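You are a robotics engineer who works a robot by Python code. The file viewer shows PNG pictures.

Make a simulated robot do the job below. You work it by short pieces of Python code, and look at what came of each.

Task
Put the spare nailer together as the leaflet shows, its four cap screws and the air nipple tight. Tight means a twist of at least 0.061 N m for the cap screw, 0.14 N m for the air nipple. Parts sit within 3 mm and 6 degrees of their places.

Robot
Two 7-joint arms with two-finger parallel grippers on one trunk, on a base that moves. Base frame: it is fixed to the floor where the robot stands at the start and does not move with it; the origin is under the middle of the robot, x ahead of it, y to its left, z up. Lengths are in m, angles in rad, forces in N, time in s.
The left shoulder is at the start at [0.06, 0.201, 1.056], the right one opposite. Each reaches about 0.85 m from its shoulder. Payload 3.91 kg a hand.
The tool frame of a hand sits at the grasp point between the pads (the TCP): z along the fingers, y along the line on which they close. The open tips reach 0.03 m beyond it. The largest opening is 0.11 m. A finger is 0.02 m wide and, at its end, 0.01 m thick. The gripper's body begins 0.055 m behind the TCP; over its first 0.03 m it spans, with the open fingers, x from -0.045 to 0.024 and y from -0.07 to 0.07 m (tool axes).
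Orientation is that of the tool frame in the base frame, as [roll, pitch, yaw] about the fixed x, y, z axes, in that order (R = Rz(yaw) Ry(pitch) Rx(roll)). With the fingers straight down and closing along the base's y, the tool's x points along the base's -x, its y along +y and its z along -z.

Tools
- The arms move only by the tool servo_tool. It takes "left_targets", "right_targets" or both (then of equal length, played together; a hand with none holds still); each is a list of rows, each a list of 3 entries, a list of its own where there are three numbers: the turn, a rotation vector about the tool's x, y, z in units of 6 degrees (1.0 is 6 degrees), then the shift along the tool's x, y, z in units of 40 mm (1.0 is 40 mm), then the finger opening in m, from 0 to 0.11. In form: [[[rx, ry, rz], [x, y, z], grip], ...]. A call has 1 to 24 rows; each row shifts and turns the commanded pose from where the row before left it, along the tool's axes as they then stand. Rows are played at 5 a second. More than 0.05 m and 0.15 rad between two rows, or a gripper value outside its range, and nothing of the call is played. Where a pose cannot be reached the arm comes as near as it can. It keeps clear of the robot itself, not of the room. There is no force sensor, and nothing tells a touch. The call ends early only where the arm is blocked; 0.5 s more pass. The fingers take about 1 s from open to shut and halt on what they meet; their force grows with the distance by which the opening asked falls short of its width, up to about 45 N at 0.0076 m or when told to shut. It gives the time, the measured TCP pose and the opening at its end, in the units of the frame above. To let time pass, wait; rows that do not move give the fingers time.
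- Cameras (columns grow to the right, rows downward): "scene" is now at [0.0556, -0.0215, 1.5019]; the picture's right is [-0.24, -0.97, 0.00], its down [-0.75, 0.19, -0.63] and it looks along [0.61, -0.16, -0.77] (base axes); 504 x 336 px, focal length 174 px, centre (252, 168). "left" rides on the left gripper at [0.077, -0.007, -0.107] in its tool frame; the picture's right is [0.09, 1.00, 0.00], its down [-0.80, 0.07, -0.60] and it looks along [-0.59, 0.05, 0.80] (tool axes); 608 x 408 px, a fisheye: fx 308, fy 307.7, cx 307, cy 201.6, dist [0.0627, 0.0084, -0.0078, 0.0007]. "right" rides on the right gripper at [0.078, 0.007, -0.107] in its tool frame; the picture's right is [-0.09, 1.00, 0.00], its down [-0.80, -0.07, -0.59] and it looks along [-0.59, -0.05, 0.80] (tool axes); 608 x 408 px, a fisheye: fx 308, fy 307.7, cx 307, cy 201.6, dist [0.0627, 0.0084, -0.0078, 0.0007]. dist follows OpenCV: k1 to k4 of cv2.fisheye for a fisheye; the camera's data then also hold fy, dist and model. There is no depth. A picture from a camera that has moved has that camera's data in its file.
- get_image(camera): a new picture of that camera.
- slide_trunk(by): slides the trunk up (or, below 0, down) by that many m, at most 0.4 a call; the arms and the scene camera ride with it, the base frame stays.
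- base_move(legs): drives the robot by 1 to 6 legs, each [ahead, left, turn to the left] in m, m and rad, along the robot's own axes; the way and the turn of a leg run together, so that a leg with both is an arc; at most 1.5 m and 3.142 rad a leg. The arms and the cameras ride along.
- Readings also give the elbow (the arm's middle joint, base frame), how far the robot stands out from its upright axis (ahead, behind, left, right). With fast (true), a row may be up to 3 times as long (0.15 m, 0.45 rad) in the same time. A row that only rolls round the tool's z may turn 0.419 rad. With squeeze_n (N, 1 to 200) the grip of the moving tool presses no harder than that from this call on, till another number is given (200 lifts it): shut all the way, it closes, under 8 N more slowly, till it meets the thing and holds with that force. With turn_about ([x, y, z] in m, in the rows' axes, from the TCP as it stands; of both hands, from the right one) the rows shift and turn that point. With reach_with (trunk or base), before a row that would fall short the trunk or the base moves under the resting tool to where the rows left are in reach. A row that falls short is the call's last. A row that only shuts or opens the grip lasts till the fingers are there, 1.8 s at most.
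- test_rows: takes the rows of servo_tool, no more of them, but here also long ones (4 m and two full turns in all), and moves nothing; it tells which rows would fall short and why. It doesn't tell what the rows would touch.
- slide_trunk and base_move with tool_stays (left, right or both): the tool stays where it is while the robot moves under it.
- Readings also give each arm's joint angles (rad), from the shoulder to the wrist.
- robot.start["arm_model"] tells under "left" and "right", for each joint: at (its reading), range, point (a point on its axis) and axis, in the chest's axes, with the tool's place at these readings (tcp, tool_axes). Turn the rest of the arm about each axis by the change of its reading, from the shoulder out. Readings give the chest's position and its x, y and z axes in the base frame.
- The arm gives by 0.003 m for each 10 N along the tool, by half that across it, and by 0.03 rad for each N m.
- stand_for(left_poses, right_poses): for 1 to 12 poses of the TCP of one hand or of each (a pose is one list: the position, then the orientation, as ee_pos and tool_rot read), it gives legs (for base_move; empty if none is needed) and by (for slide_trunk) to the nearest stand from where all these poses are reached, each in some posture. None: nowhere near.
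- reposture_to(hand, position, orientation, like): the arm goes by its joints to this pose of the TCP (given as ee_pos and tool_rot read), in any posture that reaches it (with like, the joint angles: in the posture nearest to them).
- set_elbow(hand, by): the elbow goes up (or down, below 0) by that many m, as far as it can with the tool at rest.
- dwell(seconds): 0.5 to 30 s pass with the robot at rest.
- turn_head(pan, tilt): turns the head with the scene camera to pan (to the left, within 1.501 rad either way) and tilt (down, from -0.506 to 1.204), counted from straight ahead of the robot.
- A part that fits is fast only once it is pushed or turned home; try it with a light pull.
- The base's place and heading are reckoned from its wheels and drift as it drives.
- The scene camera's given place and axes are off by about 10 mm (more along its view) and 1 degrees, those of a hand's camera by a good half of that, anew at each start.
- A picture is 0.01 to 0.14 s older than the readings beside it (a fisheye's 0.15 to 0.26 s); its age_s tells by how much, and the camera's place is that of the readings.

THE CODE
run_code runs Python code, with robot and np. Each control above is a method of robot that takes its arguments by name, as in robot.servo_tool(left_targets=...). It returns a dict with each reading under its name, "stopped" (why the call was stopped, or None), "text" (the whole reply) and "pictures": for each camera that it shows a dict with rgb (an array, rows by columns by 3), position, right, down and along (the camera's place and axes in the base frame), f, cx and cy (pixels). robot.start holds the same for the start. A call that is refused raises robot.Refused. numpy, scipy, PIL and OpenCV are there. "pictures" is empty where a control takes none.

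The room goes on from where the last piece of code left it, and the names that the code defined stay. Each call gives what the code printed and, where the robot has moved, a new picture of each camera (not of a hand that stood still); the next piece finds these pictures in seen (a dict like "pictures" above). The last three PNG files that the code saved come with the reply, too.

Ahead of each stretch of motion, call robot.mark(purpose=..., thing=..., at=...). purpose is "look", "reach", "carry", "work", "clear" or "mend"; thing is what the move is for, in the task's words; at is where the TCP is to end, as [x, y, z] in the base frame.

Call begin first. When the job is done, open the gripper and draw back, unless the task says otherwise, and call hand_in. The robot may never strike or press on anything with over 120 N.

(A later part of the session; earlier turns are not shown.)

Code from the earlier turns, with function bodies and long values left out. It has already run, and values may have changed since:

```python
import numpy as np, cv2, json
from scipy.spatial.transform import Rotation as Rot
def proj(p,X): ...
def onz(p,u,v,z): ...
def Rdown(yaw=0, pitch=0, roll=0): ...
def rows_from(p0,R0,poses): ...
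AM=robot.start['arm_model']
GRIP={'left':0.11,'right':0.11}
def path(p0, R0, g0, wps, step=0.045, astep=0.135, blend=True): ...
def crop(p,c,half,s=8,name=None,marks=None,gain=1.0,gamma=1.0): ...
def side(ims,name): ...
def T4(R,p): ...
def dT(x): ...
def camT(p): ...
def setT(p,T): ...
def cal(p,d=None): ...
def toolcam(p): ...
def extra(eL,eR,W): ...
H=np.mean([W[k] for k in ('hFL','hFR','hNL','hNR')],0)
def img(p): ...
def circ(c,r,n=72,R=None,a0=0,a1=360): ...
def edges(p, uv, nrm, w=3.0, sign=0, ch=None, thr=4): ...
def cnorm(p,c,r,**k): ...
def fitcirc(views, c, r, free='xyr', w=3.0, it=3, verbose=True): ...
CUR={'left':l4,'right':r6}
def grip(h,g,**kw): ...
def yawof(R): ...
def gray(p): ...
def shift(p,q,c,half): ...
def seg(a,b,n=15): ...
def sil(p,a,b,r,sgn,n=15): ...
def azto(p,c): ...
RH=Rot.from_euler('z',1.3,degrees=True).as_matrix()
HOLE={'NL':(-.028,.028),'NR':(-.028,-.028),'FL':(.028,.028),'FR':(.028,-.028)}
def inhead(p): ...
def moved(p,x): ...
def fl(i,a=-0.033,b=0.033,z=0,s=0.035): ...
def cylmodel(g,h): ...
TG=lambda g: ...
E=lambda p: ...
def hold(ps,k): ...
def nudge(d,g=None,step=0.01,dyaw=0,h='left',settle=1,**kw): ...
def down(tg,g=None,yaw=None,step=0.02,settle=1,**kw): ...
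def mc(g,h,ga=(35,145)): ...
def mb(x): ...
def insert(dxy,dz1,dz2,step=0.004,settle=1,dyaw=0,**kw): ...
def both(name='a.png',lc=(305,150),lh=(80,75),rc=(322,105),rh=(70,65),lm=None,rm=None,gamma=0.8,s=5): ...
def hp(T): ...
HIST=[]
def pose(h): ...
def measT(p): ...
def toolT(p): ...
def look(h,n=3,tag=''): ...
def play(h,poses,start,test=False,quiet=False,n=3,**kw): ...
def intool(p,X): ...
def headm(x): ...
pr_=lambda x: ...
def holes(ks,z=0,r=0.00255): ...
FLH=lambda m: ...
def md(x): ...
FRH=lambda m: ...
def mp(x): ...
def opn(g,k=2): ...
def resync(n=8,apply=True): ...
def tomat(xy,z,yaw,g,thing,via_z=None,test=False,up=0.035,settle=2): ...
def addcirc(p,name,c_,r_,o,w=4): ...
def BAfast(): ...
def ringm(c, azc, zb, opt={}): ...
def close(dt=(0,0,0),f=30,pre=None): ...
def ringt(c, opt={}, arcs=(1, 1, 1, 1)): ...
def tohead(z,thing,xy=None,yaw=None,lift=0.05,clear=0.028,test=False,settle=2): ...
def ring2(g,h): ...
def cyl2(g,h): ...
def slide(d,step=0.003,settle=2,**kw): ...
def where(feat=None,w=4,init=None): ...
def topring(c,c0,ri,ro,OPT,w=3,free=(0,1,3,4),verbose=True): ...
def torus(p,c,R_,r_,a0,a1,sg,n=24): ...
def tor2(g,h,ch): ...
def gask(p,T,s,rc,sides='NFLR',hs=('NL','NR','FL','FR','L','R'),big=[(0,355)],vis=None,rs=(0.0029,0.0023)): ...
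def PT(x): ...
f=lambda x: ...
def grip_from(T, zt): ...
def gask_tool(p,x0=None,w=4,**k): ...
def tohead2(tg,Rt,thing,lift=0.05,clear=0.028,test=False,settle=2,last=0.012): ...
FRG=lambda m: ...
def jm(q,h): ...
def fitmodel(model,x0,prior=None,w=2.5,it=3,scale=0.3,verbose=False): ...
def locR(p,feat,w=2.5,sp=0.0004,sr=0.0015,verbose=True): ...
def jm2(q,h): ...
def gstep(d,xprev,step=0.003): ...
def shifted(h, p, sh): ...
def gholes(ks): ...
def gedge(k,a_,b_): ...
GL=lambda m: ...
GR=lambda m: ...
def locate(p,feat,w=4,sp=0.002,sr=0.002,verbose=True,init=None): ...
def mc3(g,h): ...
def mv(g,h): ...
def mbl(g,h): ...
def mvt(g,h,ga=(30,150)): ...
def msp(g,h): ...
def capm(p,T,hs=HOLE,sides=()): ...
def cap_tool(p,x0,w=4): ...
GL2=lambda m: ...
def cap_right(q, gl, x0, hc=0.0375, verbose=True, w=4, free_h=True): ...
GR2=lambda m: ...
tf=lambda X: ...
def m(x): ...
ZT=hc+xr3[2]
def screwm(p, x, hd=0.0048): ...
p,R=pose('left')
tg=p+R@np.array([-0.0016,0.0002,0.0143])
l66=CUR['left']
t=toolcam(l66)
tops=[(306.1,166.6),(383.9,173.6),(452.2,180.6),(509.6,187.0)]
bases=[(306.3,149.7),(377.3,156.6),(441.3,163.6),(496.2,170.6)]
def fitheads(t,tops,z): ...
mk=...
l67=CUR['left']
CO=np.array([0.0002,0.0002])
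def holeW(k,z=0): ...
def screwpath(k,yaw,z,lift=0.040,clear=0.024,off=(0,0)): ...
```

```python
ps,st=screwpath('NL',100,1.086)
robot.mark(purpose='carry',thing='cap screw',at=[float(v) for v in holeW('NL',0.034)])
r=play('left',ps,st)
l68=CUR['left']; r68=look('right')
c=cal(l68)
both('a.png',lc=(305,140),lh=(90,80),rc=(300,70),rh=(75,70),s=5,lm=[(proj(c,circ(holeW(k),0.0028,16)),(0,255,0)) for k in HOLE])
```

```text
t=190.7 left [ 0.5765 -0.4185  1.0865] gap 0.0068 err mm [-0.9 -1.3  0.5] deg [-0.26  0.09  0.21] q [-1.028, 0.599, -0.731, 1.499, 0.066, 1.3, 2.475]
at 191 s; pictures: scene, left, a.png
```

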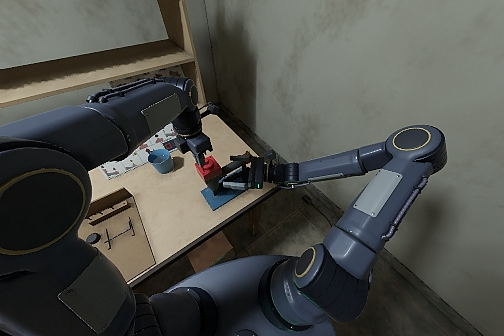

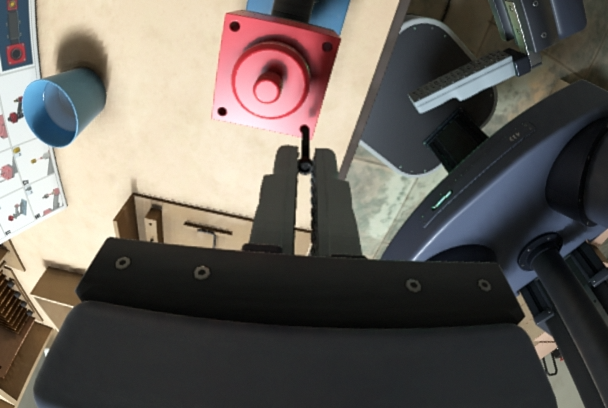

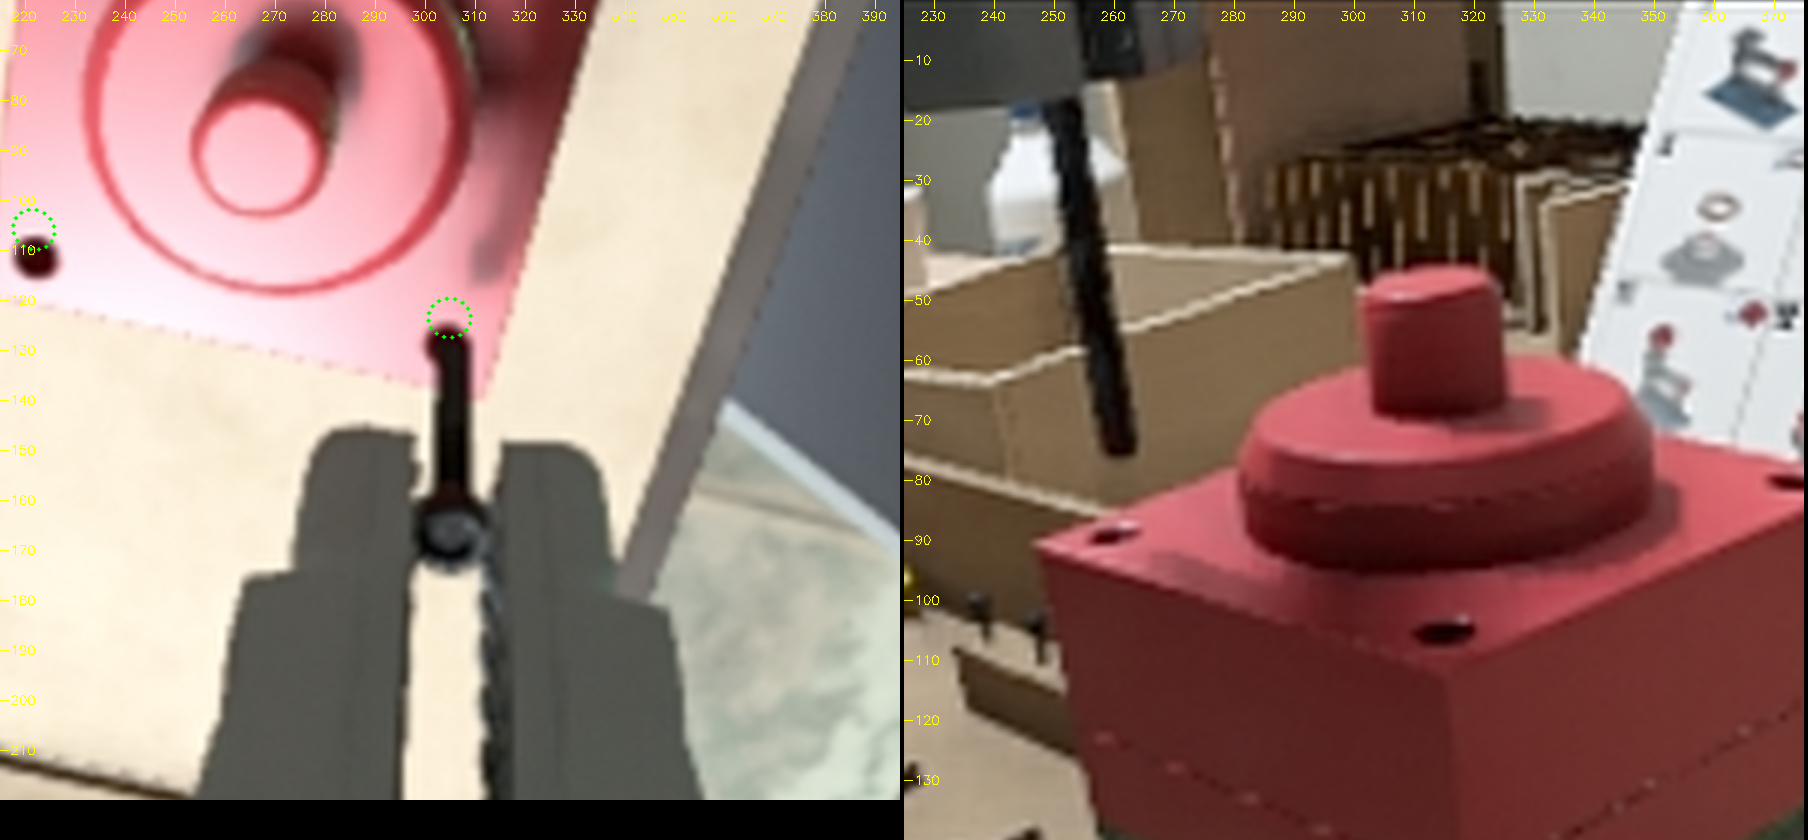

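```python
TCAP=T4(np.eye(3),np.r_[CO,ZT])
def capfeat(hs,sides=()):
    def f(m):
        o=[(circ([*(np.array(HOLE[k])+CO),ZT],0.0028,20),dict(ctr=[*(np.array(HOLE[k])+CO),ZT],sign=1)) for k in hs]
        for k,a_,b_ in sides: o.append((fl(k,a_,b_,ZT,0.035)+np.r_[CO,0],{}))
        return o
    return f
# right camera reference on the seated cap
CR=capfeat(['NL','NR','FR'],[('L',-0.033,-0.02),('F',-0.033,-0.012)])
q68=locR(r68,CR)
CL=capfeat(['FL','NR','FR'],[('N',-0.03,0.02),('F',-0.03,0.03)])
g68=where(CL,w=4,init=np.array([0,-0.0035,0,0,0,0]))
def shankm(x,gl,qr,L=None,top=0.004):
    # x: tip (3), tilt dx/dz, dy/dz, radius
    tip=x[:3]; ax=np.array([x[3],x[4],1.]); ax/=np.linalg.norm(ax); r=x[5]; o=[]
    if qr is not None:
        for s_ in (1,-1): o.append((qr,sil(qr,tip+ax*0.002,tip+ax*0.036,r,s_,20),dict(ctr=tip+ax*0.02,sign=1)))
        v=qr['position']-tip; a=np.degrees(np.arctan2(v[1],v[0])); o.append((qr,circ(tip,r,5,a0=a-35,a1=a+35),dict(ctr=tip+ax*0.005,sign=1)))
    if gl is not None:
        for s_ in (1,-1): o.append((gl,sil(gl,tip+ax*0.010,tip+ax*0.034,r,s_,14),dict(ctr=tip+ax*0.022,sign=1,w=2.5)))
    return o
Tt=TG(g68); x0=np.r_[(Tt@[0,0,0.0752,1])[:3],0,0,0.002]; print(np.round(x0*1e3,2))
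xs=fitmodel(lambda x:shankm(x,g68,q68),x0,lambda x:np.r_[(x[:3]-x0[:3])/0.003,x[3:5]/0.03,(x[5]-0.002)/0.0002],w=3,it=4,verbose=True)
print('tip',np.round(xs[:3]*1e3,2),'tilt deg',np.round(np.degrees(xs[3:5]),2),'r',xs[5]*1e3,'hole',(np.array(HOLE['NL'])+CO)*1e3)
print('tip in tool',np.round((np.linalg.inv(Tt)@np.r_[xs[:3],1])[:3]*1e3,2))
M=shankm(xs,g68,q68)
both('a.png',lc=(280,100),lh=(75,90),rc=(290,60),rh=(60,60),s=5,lm=[(proj(g68,X),(0,255,0)) for X,o in CL(g68)]+[(proj(g68,X),(0,255,255)) for p_,X,o in M if p_ is g68],rm=[(proj(q68,X),(0,255,0)) for X,o in CR(q68)]+[(proj(q68,X),(0,255,255)) for p_,X,o in M if p_ is q68])
```

```text
curves (n, mean px): [(20, -0.11), (20, -0.13), (20, -0.14), (13, -0.04), (12, -0.09)]
  right camera shift mm [ 0.26 -0.17 -0.31] deg [-0.02  0.01 -0.04]
tool [-27.74  23.2  124.69] cmd [-27.8   28.2  123.27] yaw 98.83
[-27.8   22.91  49.5    0.     0.     2.  ]
  curves (n, mean px): [(20, 0.04), (19, -0.01), (5, -0.01), (14, -0.06), (14, -0.05)]
tip [-27.79  23.47  50.48] tilt deg [-0.04 -0.54] r 2.1966307253455235 hole [-27.8  28.2]
tip in tool [-0.55 -0.1  74.22]
at 191 s; pictures: a.png
```

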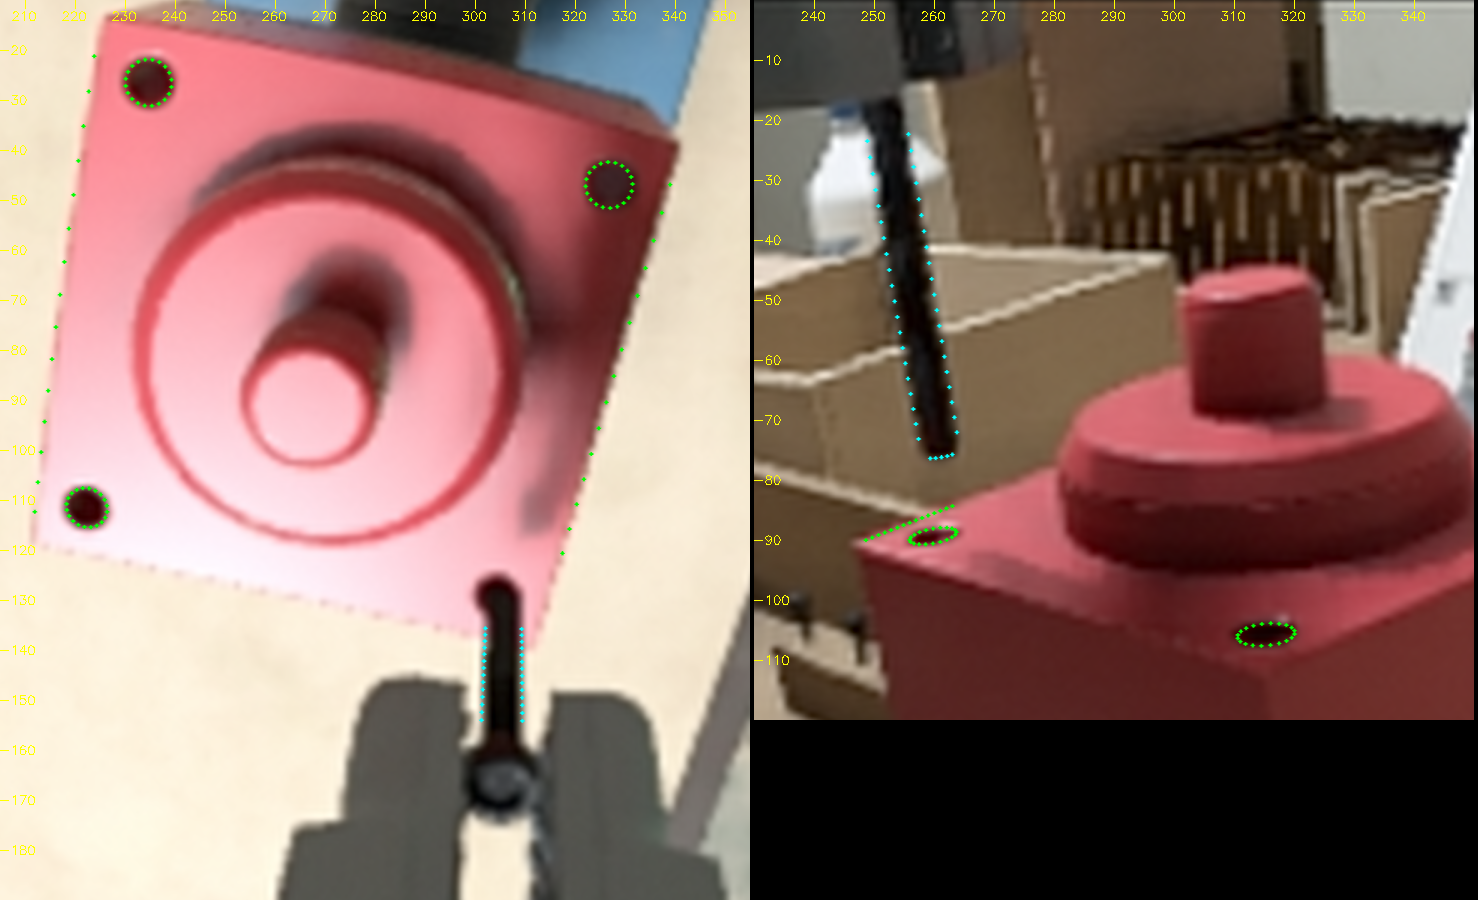

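```python
def measure_screw(k,hs,tipguess,sides=(('N',-0.03,0.02),('F',-0.03,0.03)),init=None,tilt=(0,0),show=True,rq=None):
    global gL,qR,xs
    qR=setT(CUR['right'],camT(rq or q68))
    CL=capfeat(hs,sides); gL=where(CL,w=4,init=init)
    Tt=TG(gL); x0=np.r_[(Tt@np.r_[tipguess,1])[:3],tilt,0.0022]
    xs=fitmodel(lambda x:shankm(x,gL,qR),x0,lambda x:np.r_[(x[:3]-x0[:3])/0.002,(x[3:5]-x0[3:5])/0.03,(x[5]-0.0022)/0.0002],w=3,it=4,verbose=True)
    e=(np.array(HOLE[k])+CO-xs[:2])
    print('tip',np.round(xs[:3]*1e3,2),'above cap %.2f'%((xs[2]-ZT)*1e3),'tilt deg',np.round(np.degrees(xs[3:5]),2),'need mm',np.round(e*1e3,2),'tip in tool',np.round((np.linalg.inv(Tt)@np.r_[xs[:3],1])[:3]*1e3,2))
    if show:
        M=shankm(xs,gL,qR); hl=proj(gL,[*(np.array(HOLE[k])+CO),ZT]); hr=proj(qR,[*(np.array(HOLE[k])+CO),ZT+0.02])
        side([crop(CUR['left'],proj(gL,[0,0,ZT])*0.6+hl*0.4+[0,15],(80,90),5,gamma=0.8,marks=[(proj(gL,X),(0,255,0)) for X,o in CL(gL)]+[(proj(gL,X),(0,255,255)) for p_,X,o in M if p_ is gL]),
              crop(CUR['right'],hr,(45,50),9,gamma=0.7,marks=[(proj(qR,X),(0,255,255)) for p_,X,o in M if p_ is qR])],'a.png')
    return e
r=slide((0,0.003,-0.0080),step=0.004)
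e=measure_screw('NL',['FL','NR','FR'],[-0.00055,-0.0001,0.0742],init=np.array([0,-0.002,0.001,0,0,0]))
```

```text
t=191.7 left [ 0.5769 -0.4148  1.0785] gap 0.0068 err mm [-0.5 -0.6  0.5] deg [-0.22  0.11  0.15] q [-1.042, 0.604, -0.759, 1.529, 0.082, 1.274, 2.456] 
tool [-28.25  28.24 116.22] cmd [-27.8   31.2  115.27] yaw 98.83
  curves (n, mean px): [(20, -0.03), (20, -0.04), (5, 0.06), (14, 0.04), (14, 0.03)]
tip [-28.36  28.69  41.99] above cap 2.61 tilt deg [-0.07 -0.49] need mm [ 0.56 -0.49] tip in tool [-0.68 -0.1  74.23]
at 192 s; pictures: scene, left, a.png
```

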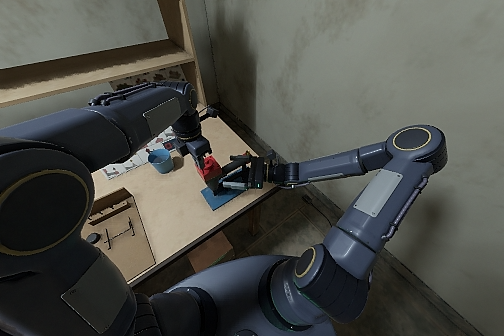

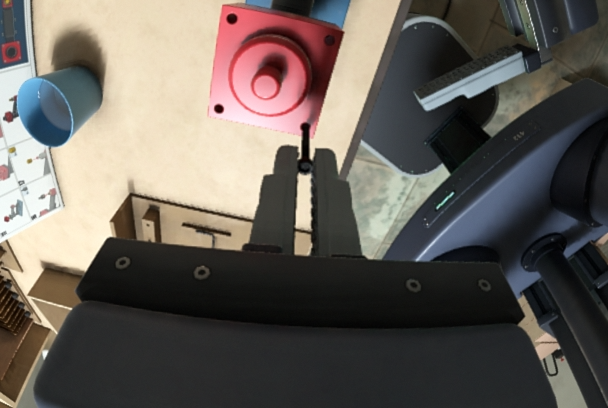

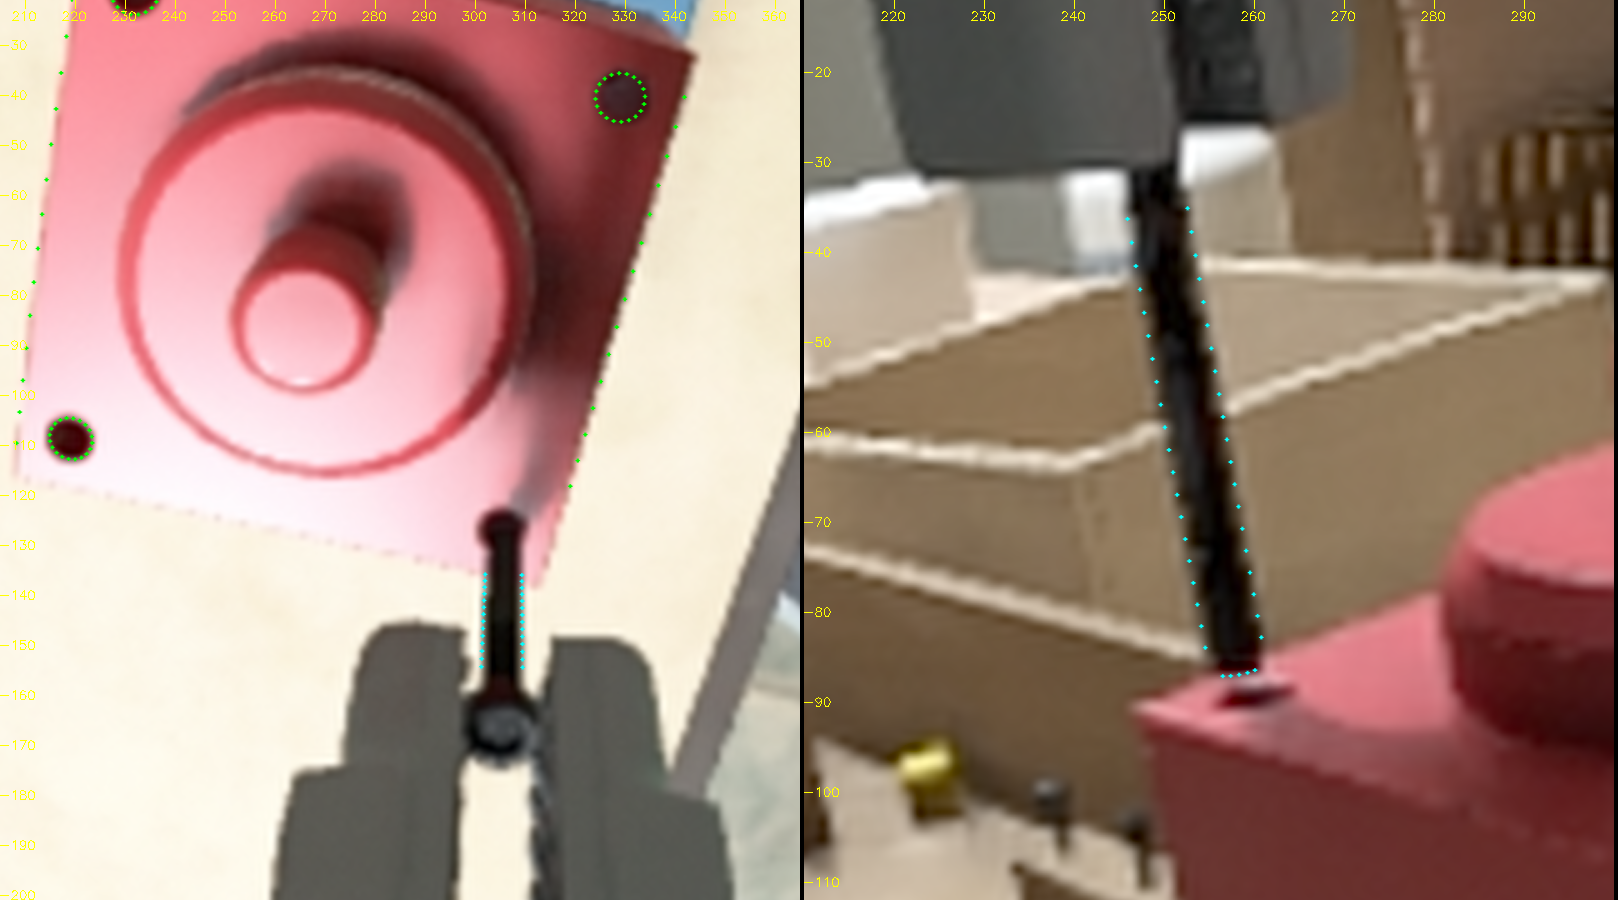

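```python
r=slide((0.0005,-0.0004,-0.0065),step=0.0025)
l70=CUR['left']; r70=CUR['right']
gL=where(capfeat(['FL','NR','FR'],(('N',-0.03,0.02),('F',-0.03,0.03))),init=gL['dx'])
print('screw head shift in picture',shift(HIST[-2],l70,(305,163),9))
both('a.png',lc=(305,145),lh=(45,50),rc=(255,65),rh=(45,50),s=8)
```

```text
t=192.8 left [ 0.5768 -0.4157  1.0715] gap 0.0068 err mm [-1.  -1.2 -0. ] deg [-0.22  0.1   0.15] q [-1.035, 0.611, -0.756, 1.539, 0.086, 1.255, 2.452] 
tool [-27.04  28.23 109.16] cmd [-27.3   30.8  108.77] yaw 98.76
screw head shift in picture [0.0143 0.0033]
at 193 s; pictures: scene, left, a.png
```

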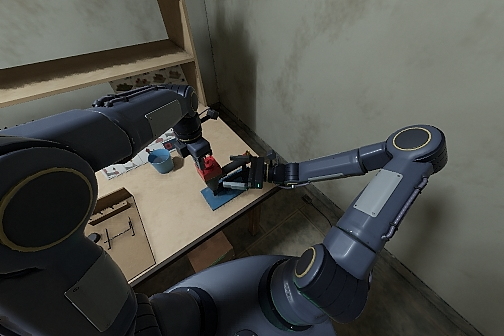

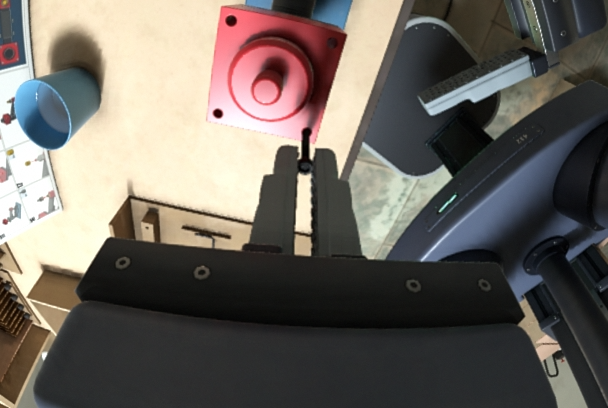

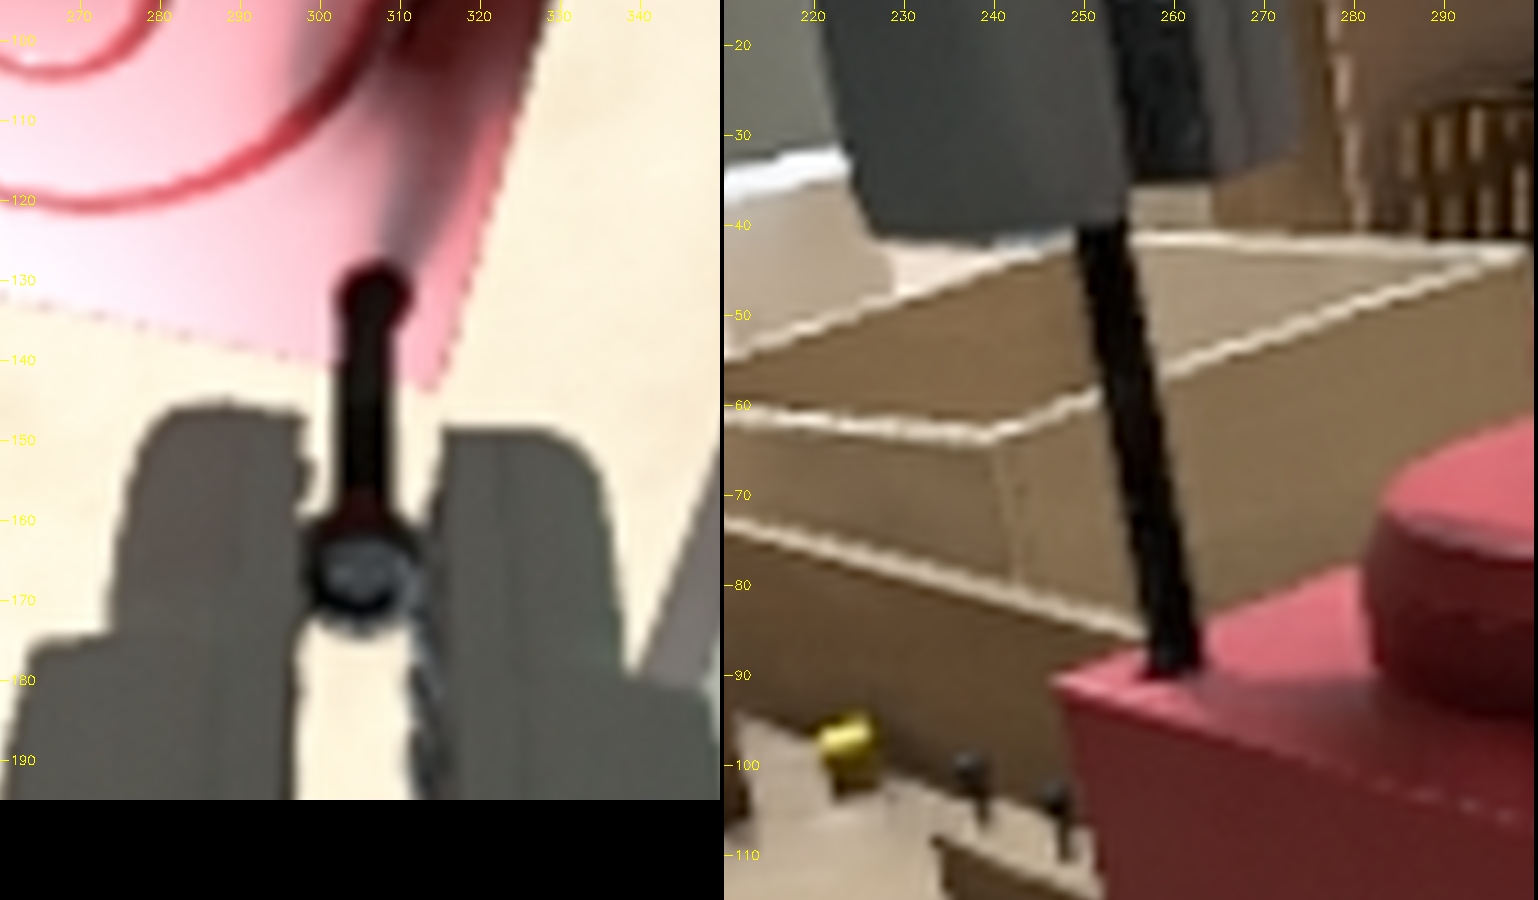

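```python
r=slide((-0.0005,0.0,-0.0355),step=0.006)
l71=CUR['left']; r71=CUR['right']
CF=capfeat(['FL','NR','FR'],(('N',-0.03,0.005),('F',-0.03,0.03)))
gL=where(CF,init=gL['dx'])
print('screw head shift in picture',shift(l70,l71,(305,166),6))
both('a.png',lc=(290,130),lh=(75,70),rc=(262,70),rh=(45,50),s=6,lm=[(proj(gL,X),(0,255,0)) for X,o in CF(gL)])
```

```text
t=194.9 left [ 0.577  -0.4153  1.0366] gap 0.0068 err mm [-0.4 -0.8  0.6] deg [-0.17  0.07  0.17] q [-1.011, 0.649, -0.74, 1.607, 0.105, 1.15, 2.436] 
tool [-27.63  27.74  73.85] cmd [-27.8   30.8   73.27] yaw 98.94
screw head shift in picture [-0.0156 -0.1213]
at 195 s; pictures: scene, left, a.png
```

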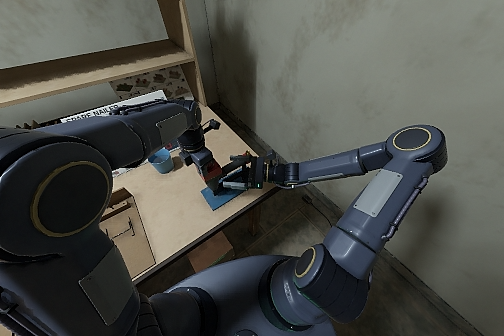

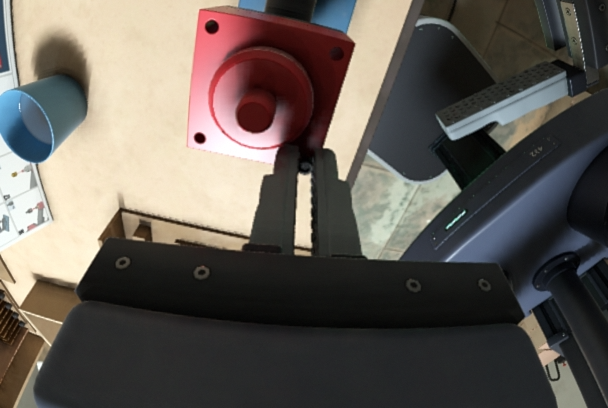

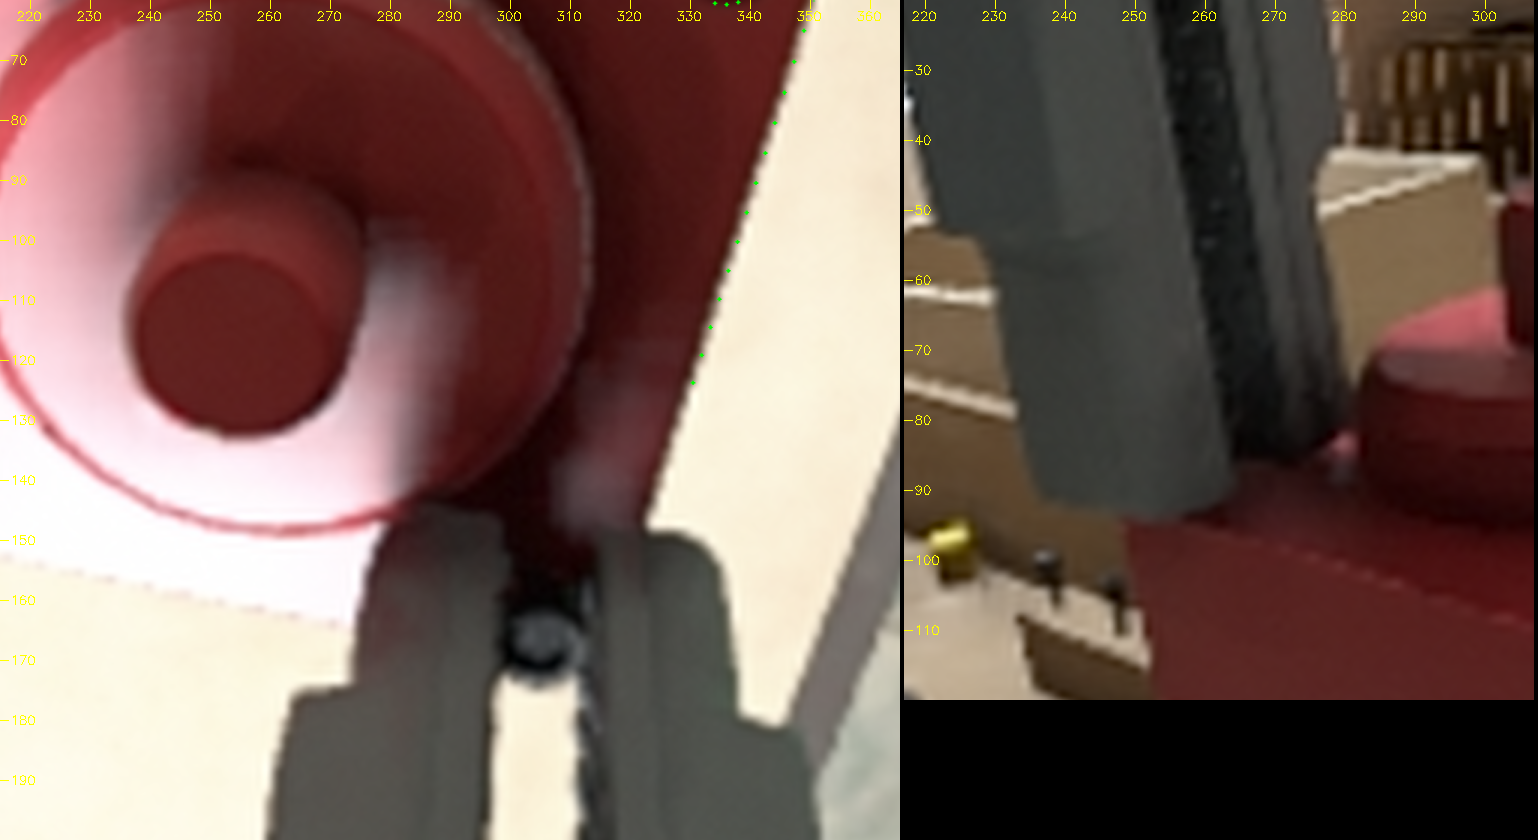

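```python
def rollrows(deg,dz=0,step=0.35,g=0.0,dxy=None):
    n=int(np.ceil(abs(np.radians(deg))/step-1e-9)); 
    return [[[0,0,deg/n/6],[0,0,dz/n/0.04],g] for _ in range(n)]
for deg in (280,300,315,330):
    print(deg,robot.test_rows(left_targets=rollrows(deg))['text'])
print(AM['left']['range'])
```

```text
280 every row is in reach
300 every row is in reach
315 every row is in reach
330 every row is in reach
[[-2.25147, 2.25147], [-1.46608, 2.05949], [-2.56563, 2.56563], [0.03491, 2.6529], [-2.86234, 2.86234], [-2.00713, 2.00713], [-3.00197, 3.00197]]
at 195 s; pictures: scene
```

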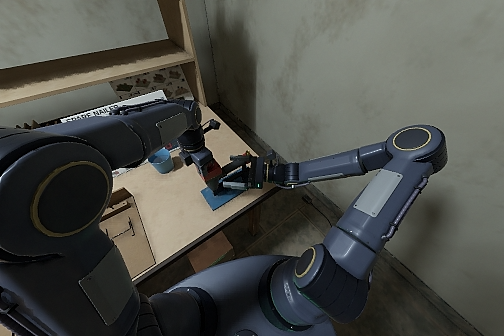

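```python
YAW={'left':100.0}
def turn(deg,dz=0,dxy=(0,0),step=0.33,settle=2,g=0.0,post=None,**kw):
    # clockwise seen from above; dz<0 lowers first
    p,R=pose('left'); ps=[]; p1=p+RH@np.r_[dxy,dz]
    if np.linalg.norm(p1-p)>1e-5: ps.append((p1,R,g))
    n=int(np.ceil(abs(np.radians(deg))/step-1e-9))
    w=np.ones(n); 
    if n>=4: n+=1; w=np.ones(n); w[0]=w[-1]=0.5
    fr=np.cumsum(w)/w.sum()
    for f in fr: ps.append((p1,R@Rot.from_euler('z',deg*f,degrees=True).as_matrix(),g))
    YAW['left']-=deg
    r=play('left',hold(ps,settle),(p,R),**kw); look('right'); return r
robot.mark(purpose='work',thing='cap screw',at=[float(v) for v in holeW('NL',0.032)])
r=turn(100,dz=-0.0012)
l72=CUR['left']; r72=CUR['right']
c=inhead(l72)
CF=capfeat(['NR','FR','FL'],(('R',-0.03,0.03),('N',-0.03,0.005)))
gL=where(CF,init=np.array([0,-0.002,0,0,0,0]),w=5)
print('screw head shift in picture',shift(l70,l72,(305,166),6))
both('a.png',lc=(260,165),lh=(105,85),rc=(270,70),rh=(45,50),s=5,lm=[(proj(gL,X),(0,255,0)) for X,o in CF(gL)])
```

```text
t=197.0 left [ 0.5773 -0.4163  1.035 ] gap 0.0068 err mm [-0.  -1.7  0.2] deg [-0.34  0.09  0.13] q [-0.724, 0.557, -0.311, 1.604, -0.161, 1.155, 0.908] 
tool [-27.88  29.1   72.56] cmd [-27.8   30.8   72.07] yaw -1.06
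Traceback (most recent call last):
  File "code131", line 19, in <module>
    print('screw head shift in picture',shift(l70,l72,(305,166),6))
                                        ~~~~~^^^^^^^^^^^^^^^^^^^^^
  File "code27", line 6, in shift
    cc_,M=cv2.findTransformECC(t,b_,M,cv2.MOTION_TRANSLATION,(3,60,1e-5),None,1)
          ~~~~~~~~~~~~~~~~~~~~^^^^^^^^^^^^^^^^^^^^^^^^^^^^^^^^^^^^^^^^^^^^^^^^^^
cv2.error: OpenCV(4.12.0) /io/opencv/modules/video/src/ecc.cpp:589: error: (-7:Iterations do not converge) The algorithm stopped before its convergence. The correlation is going to be minimized. Images may be uncorrelated or non-overlapped in function 'findTransformECC'
at 197 s; pictures: scene, left
```

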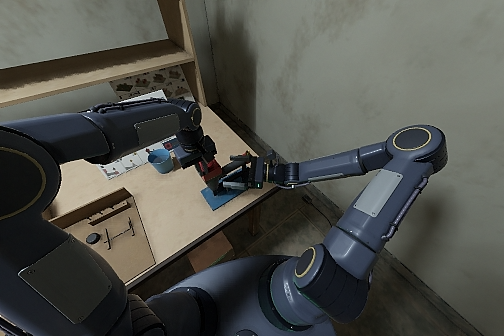

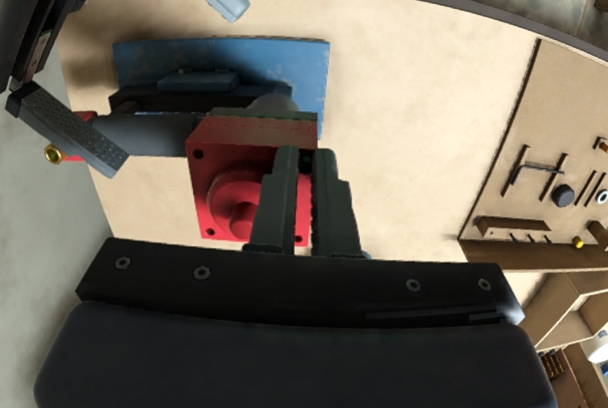

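```python
side([crop(l70,(305,165),22,10,gamma=0.45),crop(l71,(305,165),22,10,gamma=0.45),crop(l72,(305,165),22,10,gamma=0.45),crop(r72,(262,78),(28,22),10,gamma=0.5)],'a.png')
crop(l72,(260,185),(90,80),5,'b.png',gamma=0.6,marks=[(proj(gL,X),(0,255,0)) for X,o in CF(gL)]); None
```

```text
at 197 s; pictures: a.png, b.png
```

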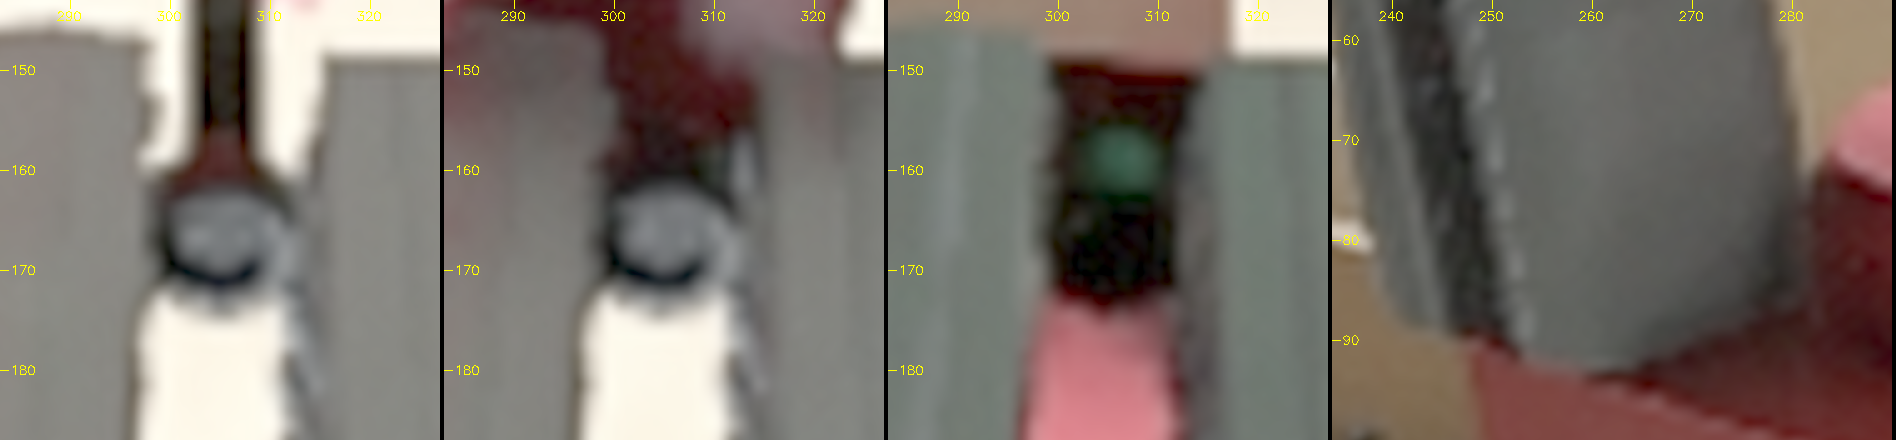

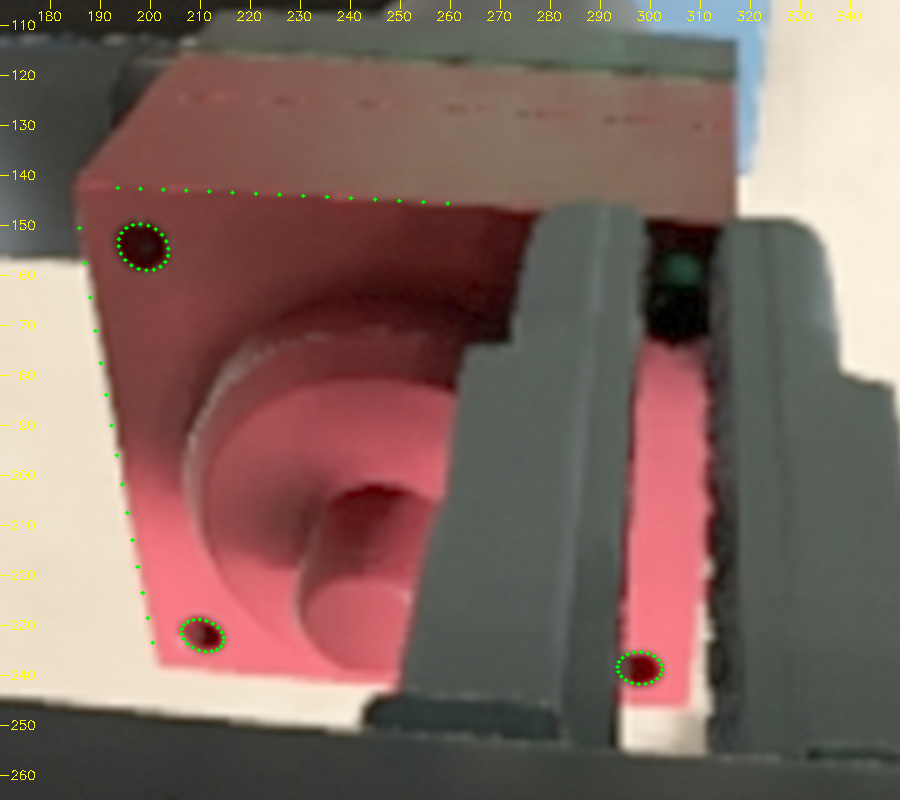

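```python
r=turn(110,dz=-0.0006,dxy=(0,-0.0015))
l73=CUR['left']; r73=CUR['right']
CF=capfeat(['NR','FR','FL'],(('F',-0.03,0.03),('L',-0.01,0.03)))
gL=where(CF,init=np.array([0,-0.001,0,0,0,0]),w=5)
side([crop(l73,(340,190),(90,80),5,gamma=0.6,marks=[(proj(gL,X),(0,255,0)) for X,o in CF(gL)]),crop(l73,(305,165),22,10,gamma=0.45),crop(r73,(262,78),(28,22),10,gamma=0.5)],'a.png')
```

```text
t=199.1 left [ 0.5768 -0.4158  1.0352] gap 0.0068 err mm [-0.5  0.2  1. ] deg [-0.01  0.    0.3 ] q [-0.428, 0.546, 0.113, 1.602, -0.386, 1.204, -0.826] 
tool [-27.5   31.53  74.27] cmd [-27.8   29.3   71.47] yaw -111.19
at 199 s; pictures: scene, left, a.png
```

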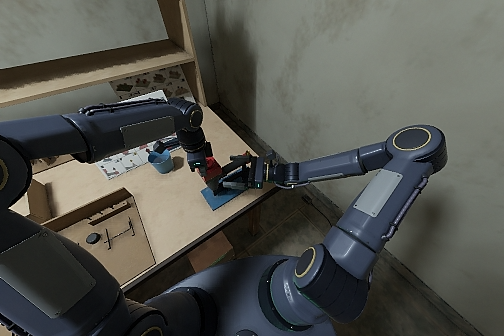

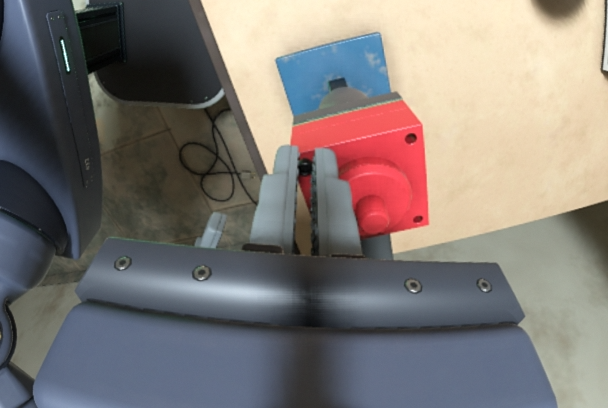

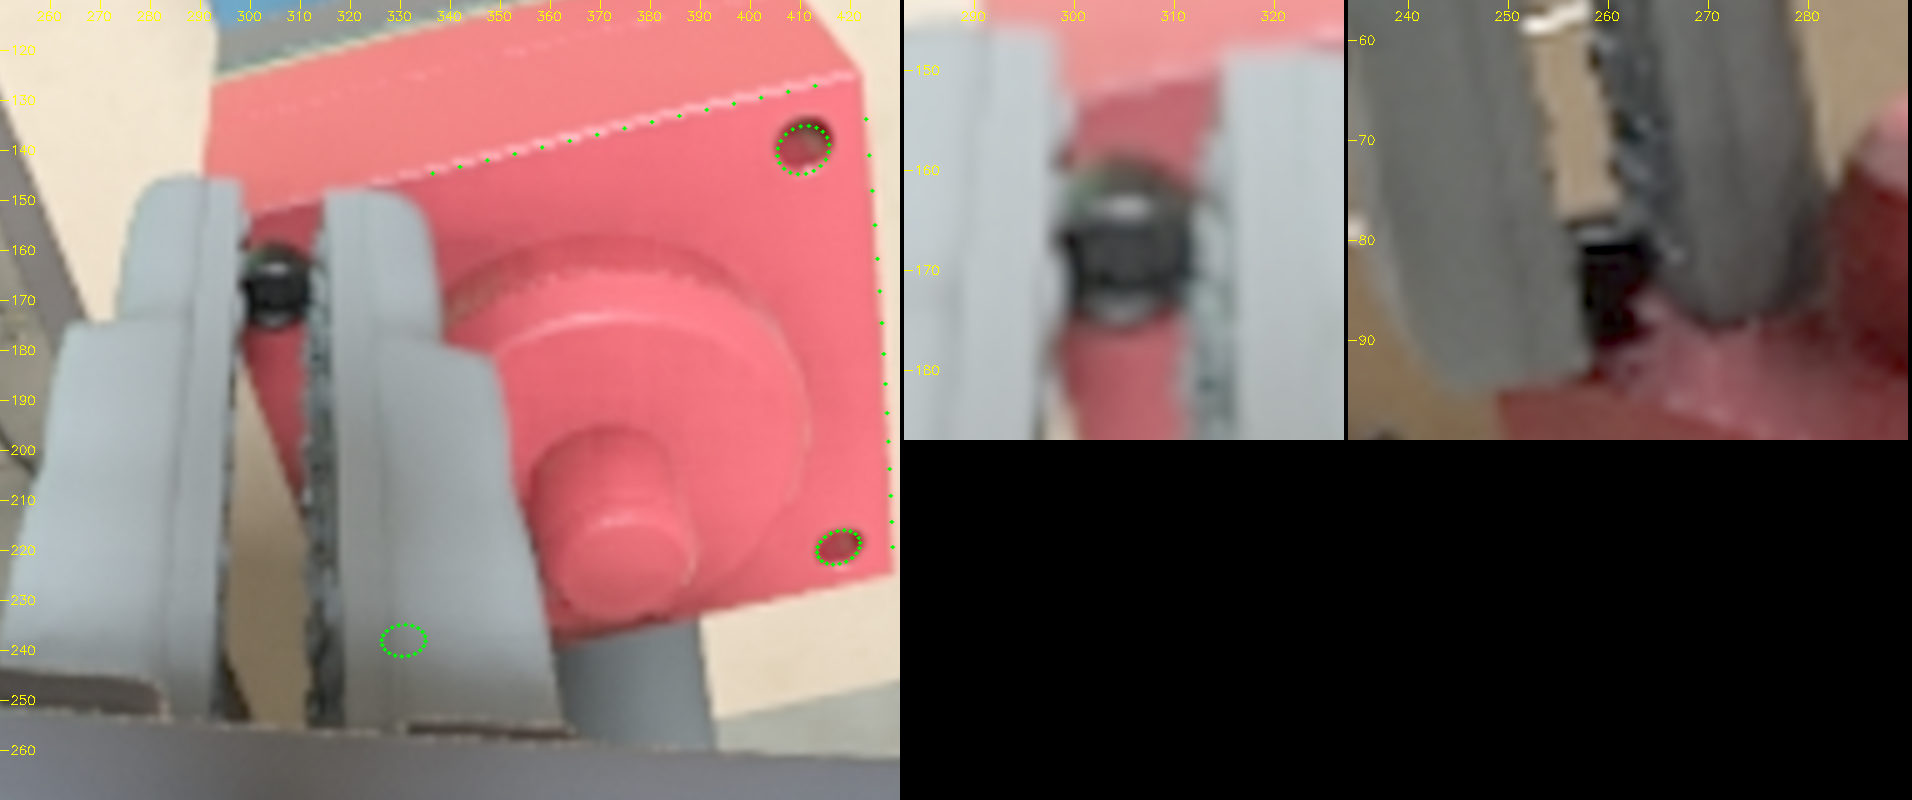

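```python
CF=capfeat(['FR','FL'],(('F',-0.03,0.03),('L',-0.005,0.03),('R',0.005,0.03)))
gL=where(CF,init=np.array([0,0.0,0.001,0,0,0]),w=4)
Tt=TG(gL)
for nm,q in (('r72',r72),('r73',r73)): print(nm,'right cam drift',shift(r68,q,(350,160),14),shift(r68,q,(450,190),20))
qR=setT(r73,camT(q68))
hx=np.array(HOLE['NL'])+CO
mk=[(proj(qR,circ([*hx,ZT+0.0060],0.0038,24)),(0,255,0)),(proj(qR,circ([*hx,ZT],0.0028,24)),(0,255,255))]
ml=[(proj(gL,circ([*hx,ZT+0.0060],0.0038,24)),(0,255,0)),(proj(gL,circ([*hx,ZT],0.0038,24)),(0,255,255))]
side([crop(l73,(360,180),(75,65),5,gamma=0.6,marks=[(proj(gL,X),(0,255,0)) for X,o in CF(gL)]),crop(l73,(305,165),16,16,gamma=0.6,marks=ml),crop(r73,(260,84),16,16,gamma=0.45,marks=mk)],'a.png')
```

```text
tool [-27.65  31.77  74.88] cmd [-27.8   29.3   71.47] yaw -111.18
r72 right cam drift [-0.2447 -0.1838] [ 0.0514 -0.0413]
r73 right cam drift [0.3201 0.1841] [ 0.087  -0.0563]
at 199 s; pictures: a.png
```

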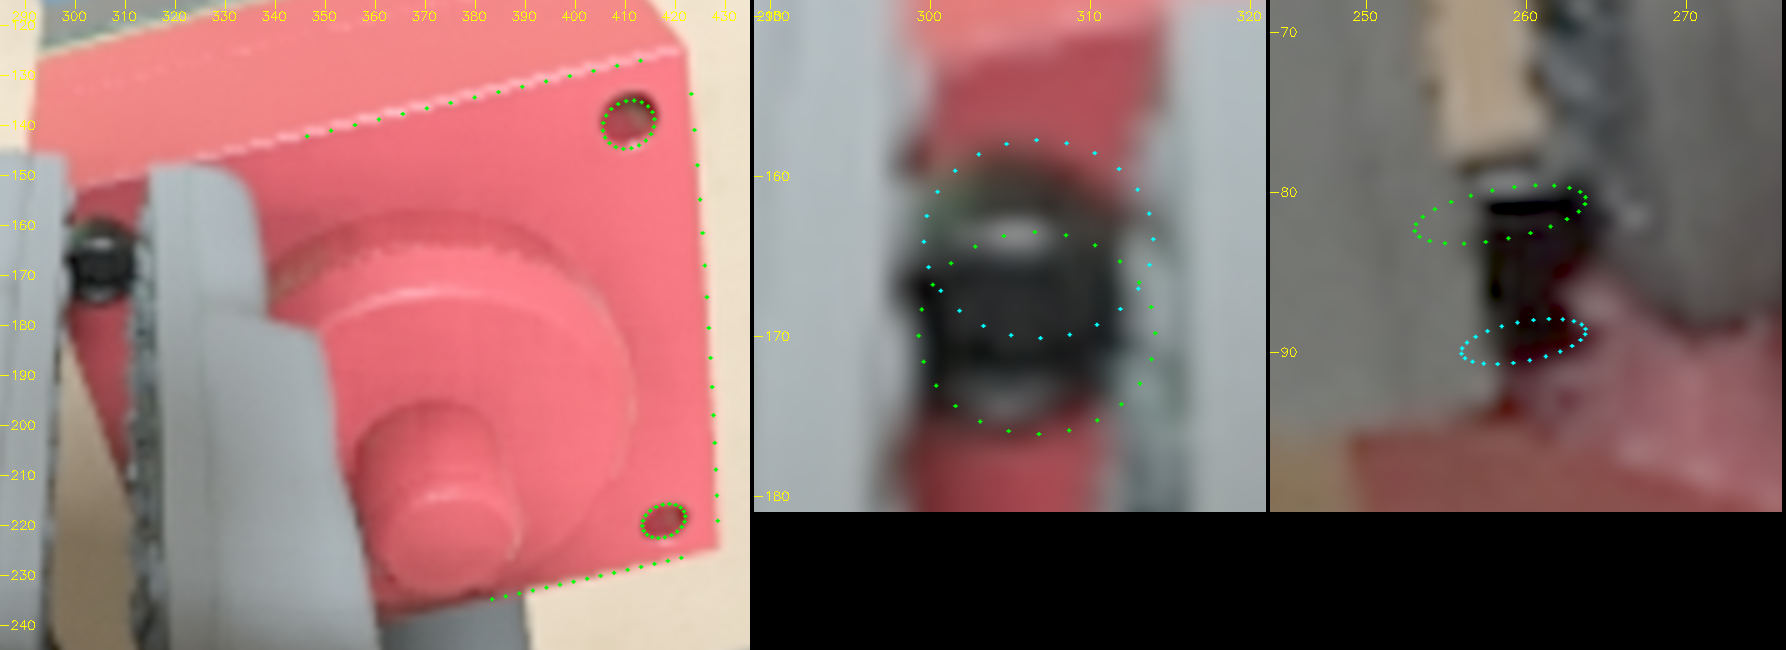

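```python
def locate2(p,feat,init=None,w=4,dz=0.0005,sz=0.0005):
    q=inhead(p); x0=np.zeros(6) if init is None else np.array(init,float)
    x=fitmodel(lambda x:[(m,X,o) for m in [moved(q,x)] for X,o in feat(m)],x0,lambda x:np.r_[x[:2]/0.003,(x[2]-dz)/sz,x[3:]/0.0015],w=w,it=4)
    m=moved(q,x); m['dx']=x
    T=TG(m); print('tool',np.round(T[:3,3]*1e3,2),'cmd',np.round(hp(p['C']),2),'meas',np.round(hp(measT(p)),1),'yaw',round(yawof(T[:3,:3]),2),'dx',np.round(x[:3]*1e3,1),np.round(np.degrees(x[3:]),2))
    return m
def capbot(sides): return [(fl(k,a_,b_,0.0014,0.035)+np.r_[CO,0],dict(w=2)) for k,a_,b_ in sides]
f73=lambda m:capfeat(['FR','FL'],(('F',-0.03,0.03),('R',0.005,0.03)))(m)
g73=locate2(l73,f73,init=[0,0.001,0,0,0,0])
g72=locate2(l72,capfeat(['NR','FR','FL'],(('R',-0.03,0.03),('N',-0.03,0.005))),init=[0,-0.002,0,0,0,0])
g71=locate2(l71,capfeat(['FL','NR','FR'],(('N',-0.03,0.005),('F',-0.03,0.03))),init=[0,-0.002,0,0,0,0])
crop(l73,(360,180),(80,70),7,'a.png',gamma=0.9,marks=[(proj(g73,X),(0,255,0)) for X,o in f73(g73)]+[(proj(g73,circ([*CO,ZT+0.026],0.0068,30)),(0,0,255))]); None
```

```text
tool [-27.1   29.74  72.87] cmd [-27.8   29.3   71.47] meas [-28.3  29.5  72.5] yaw -111.13 dx [1.  0.3 0.7] [-0.02  0.   -0.01]
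tool [-27.85  29.08  72.64] cmd [-27.8   30.8   72.07] meas [-27.9  29.1  72.3] yaw -1.1 dx [ 0.  -0.6  0.5] [-0.14  0.01  0.12]
tool [-27.6   27.72  73.93] cmd [-27.8   30.8   73.27] meas [-28.2  30.   73.9] yaw 98.9 dx [ 0.6 -2.5  0.3] [-0.03  0.01  0.1 ]
at 199 s; pictures: a.png
```

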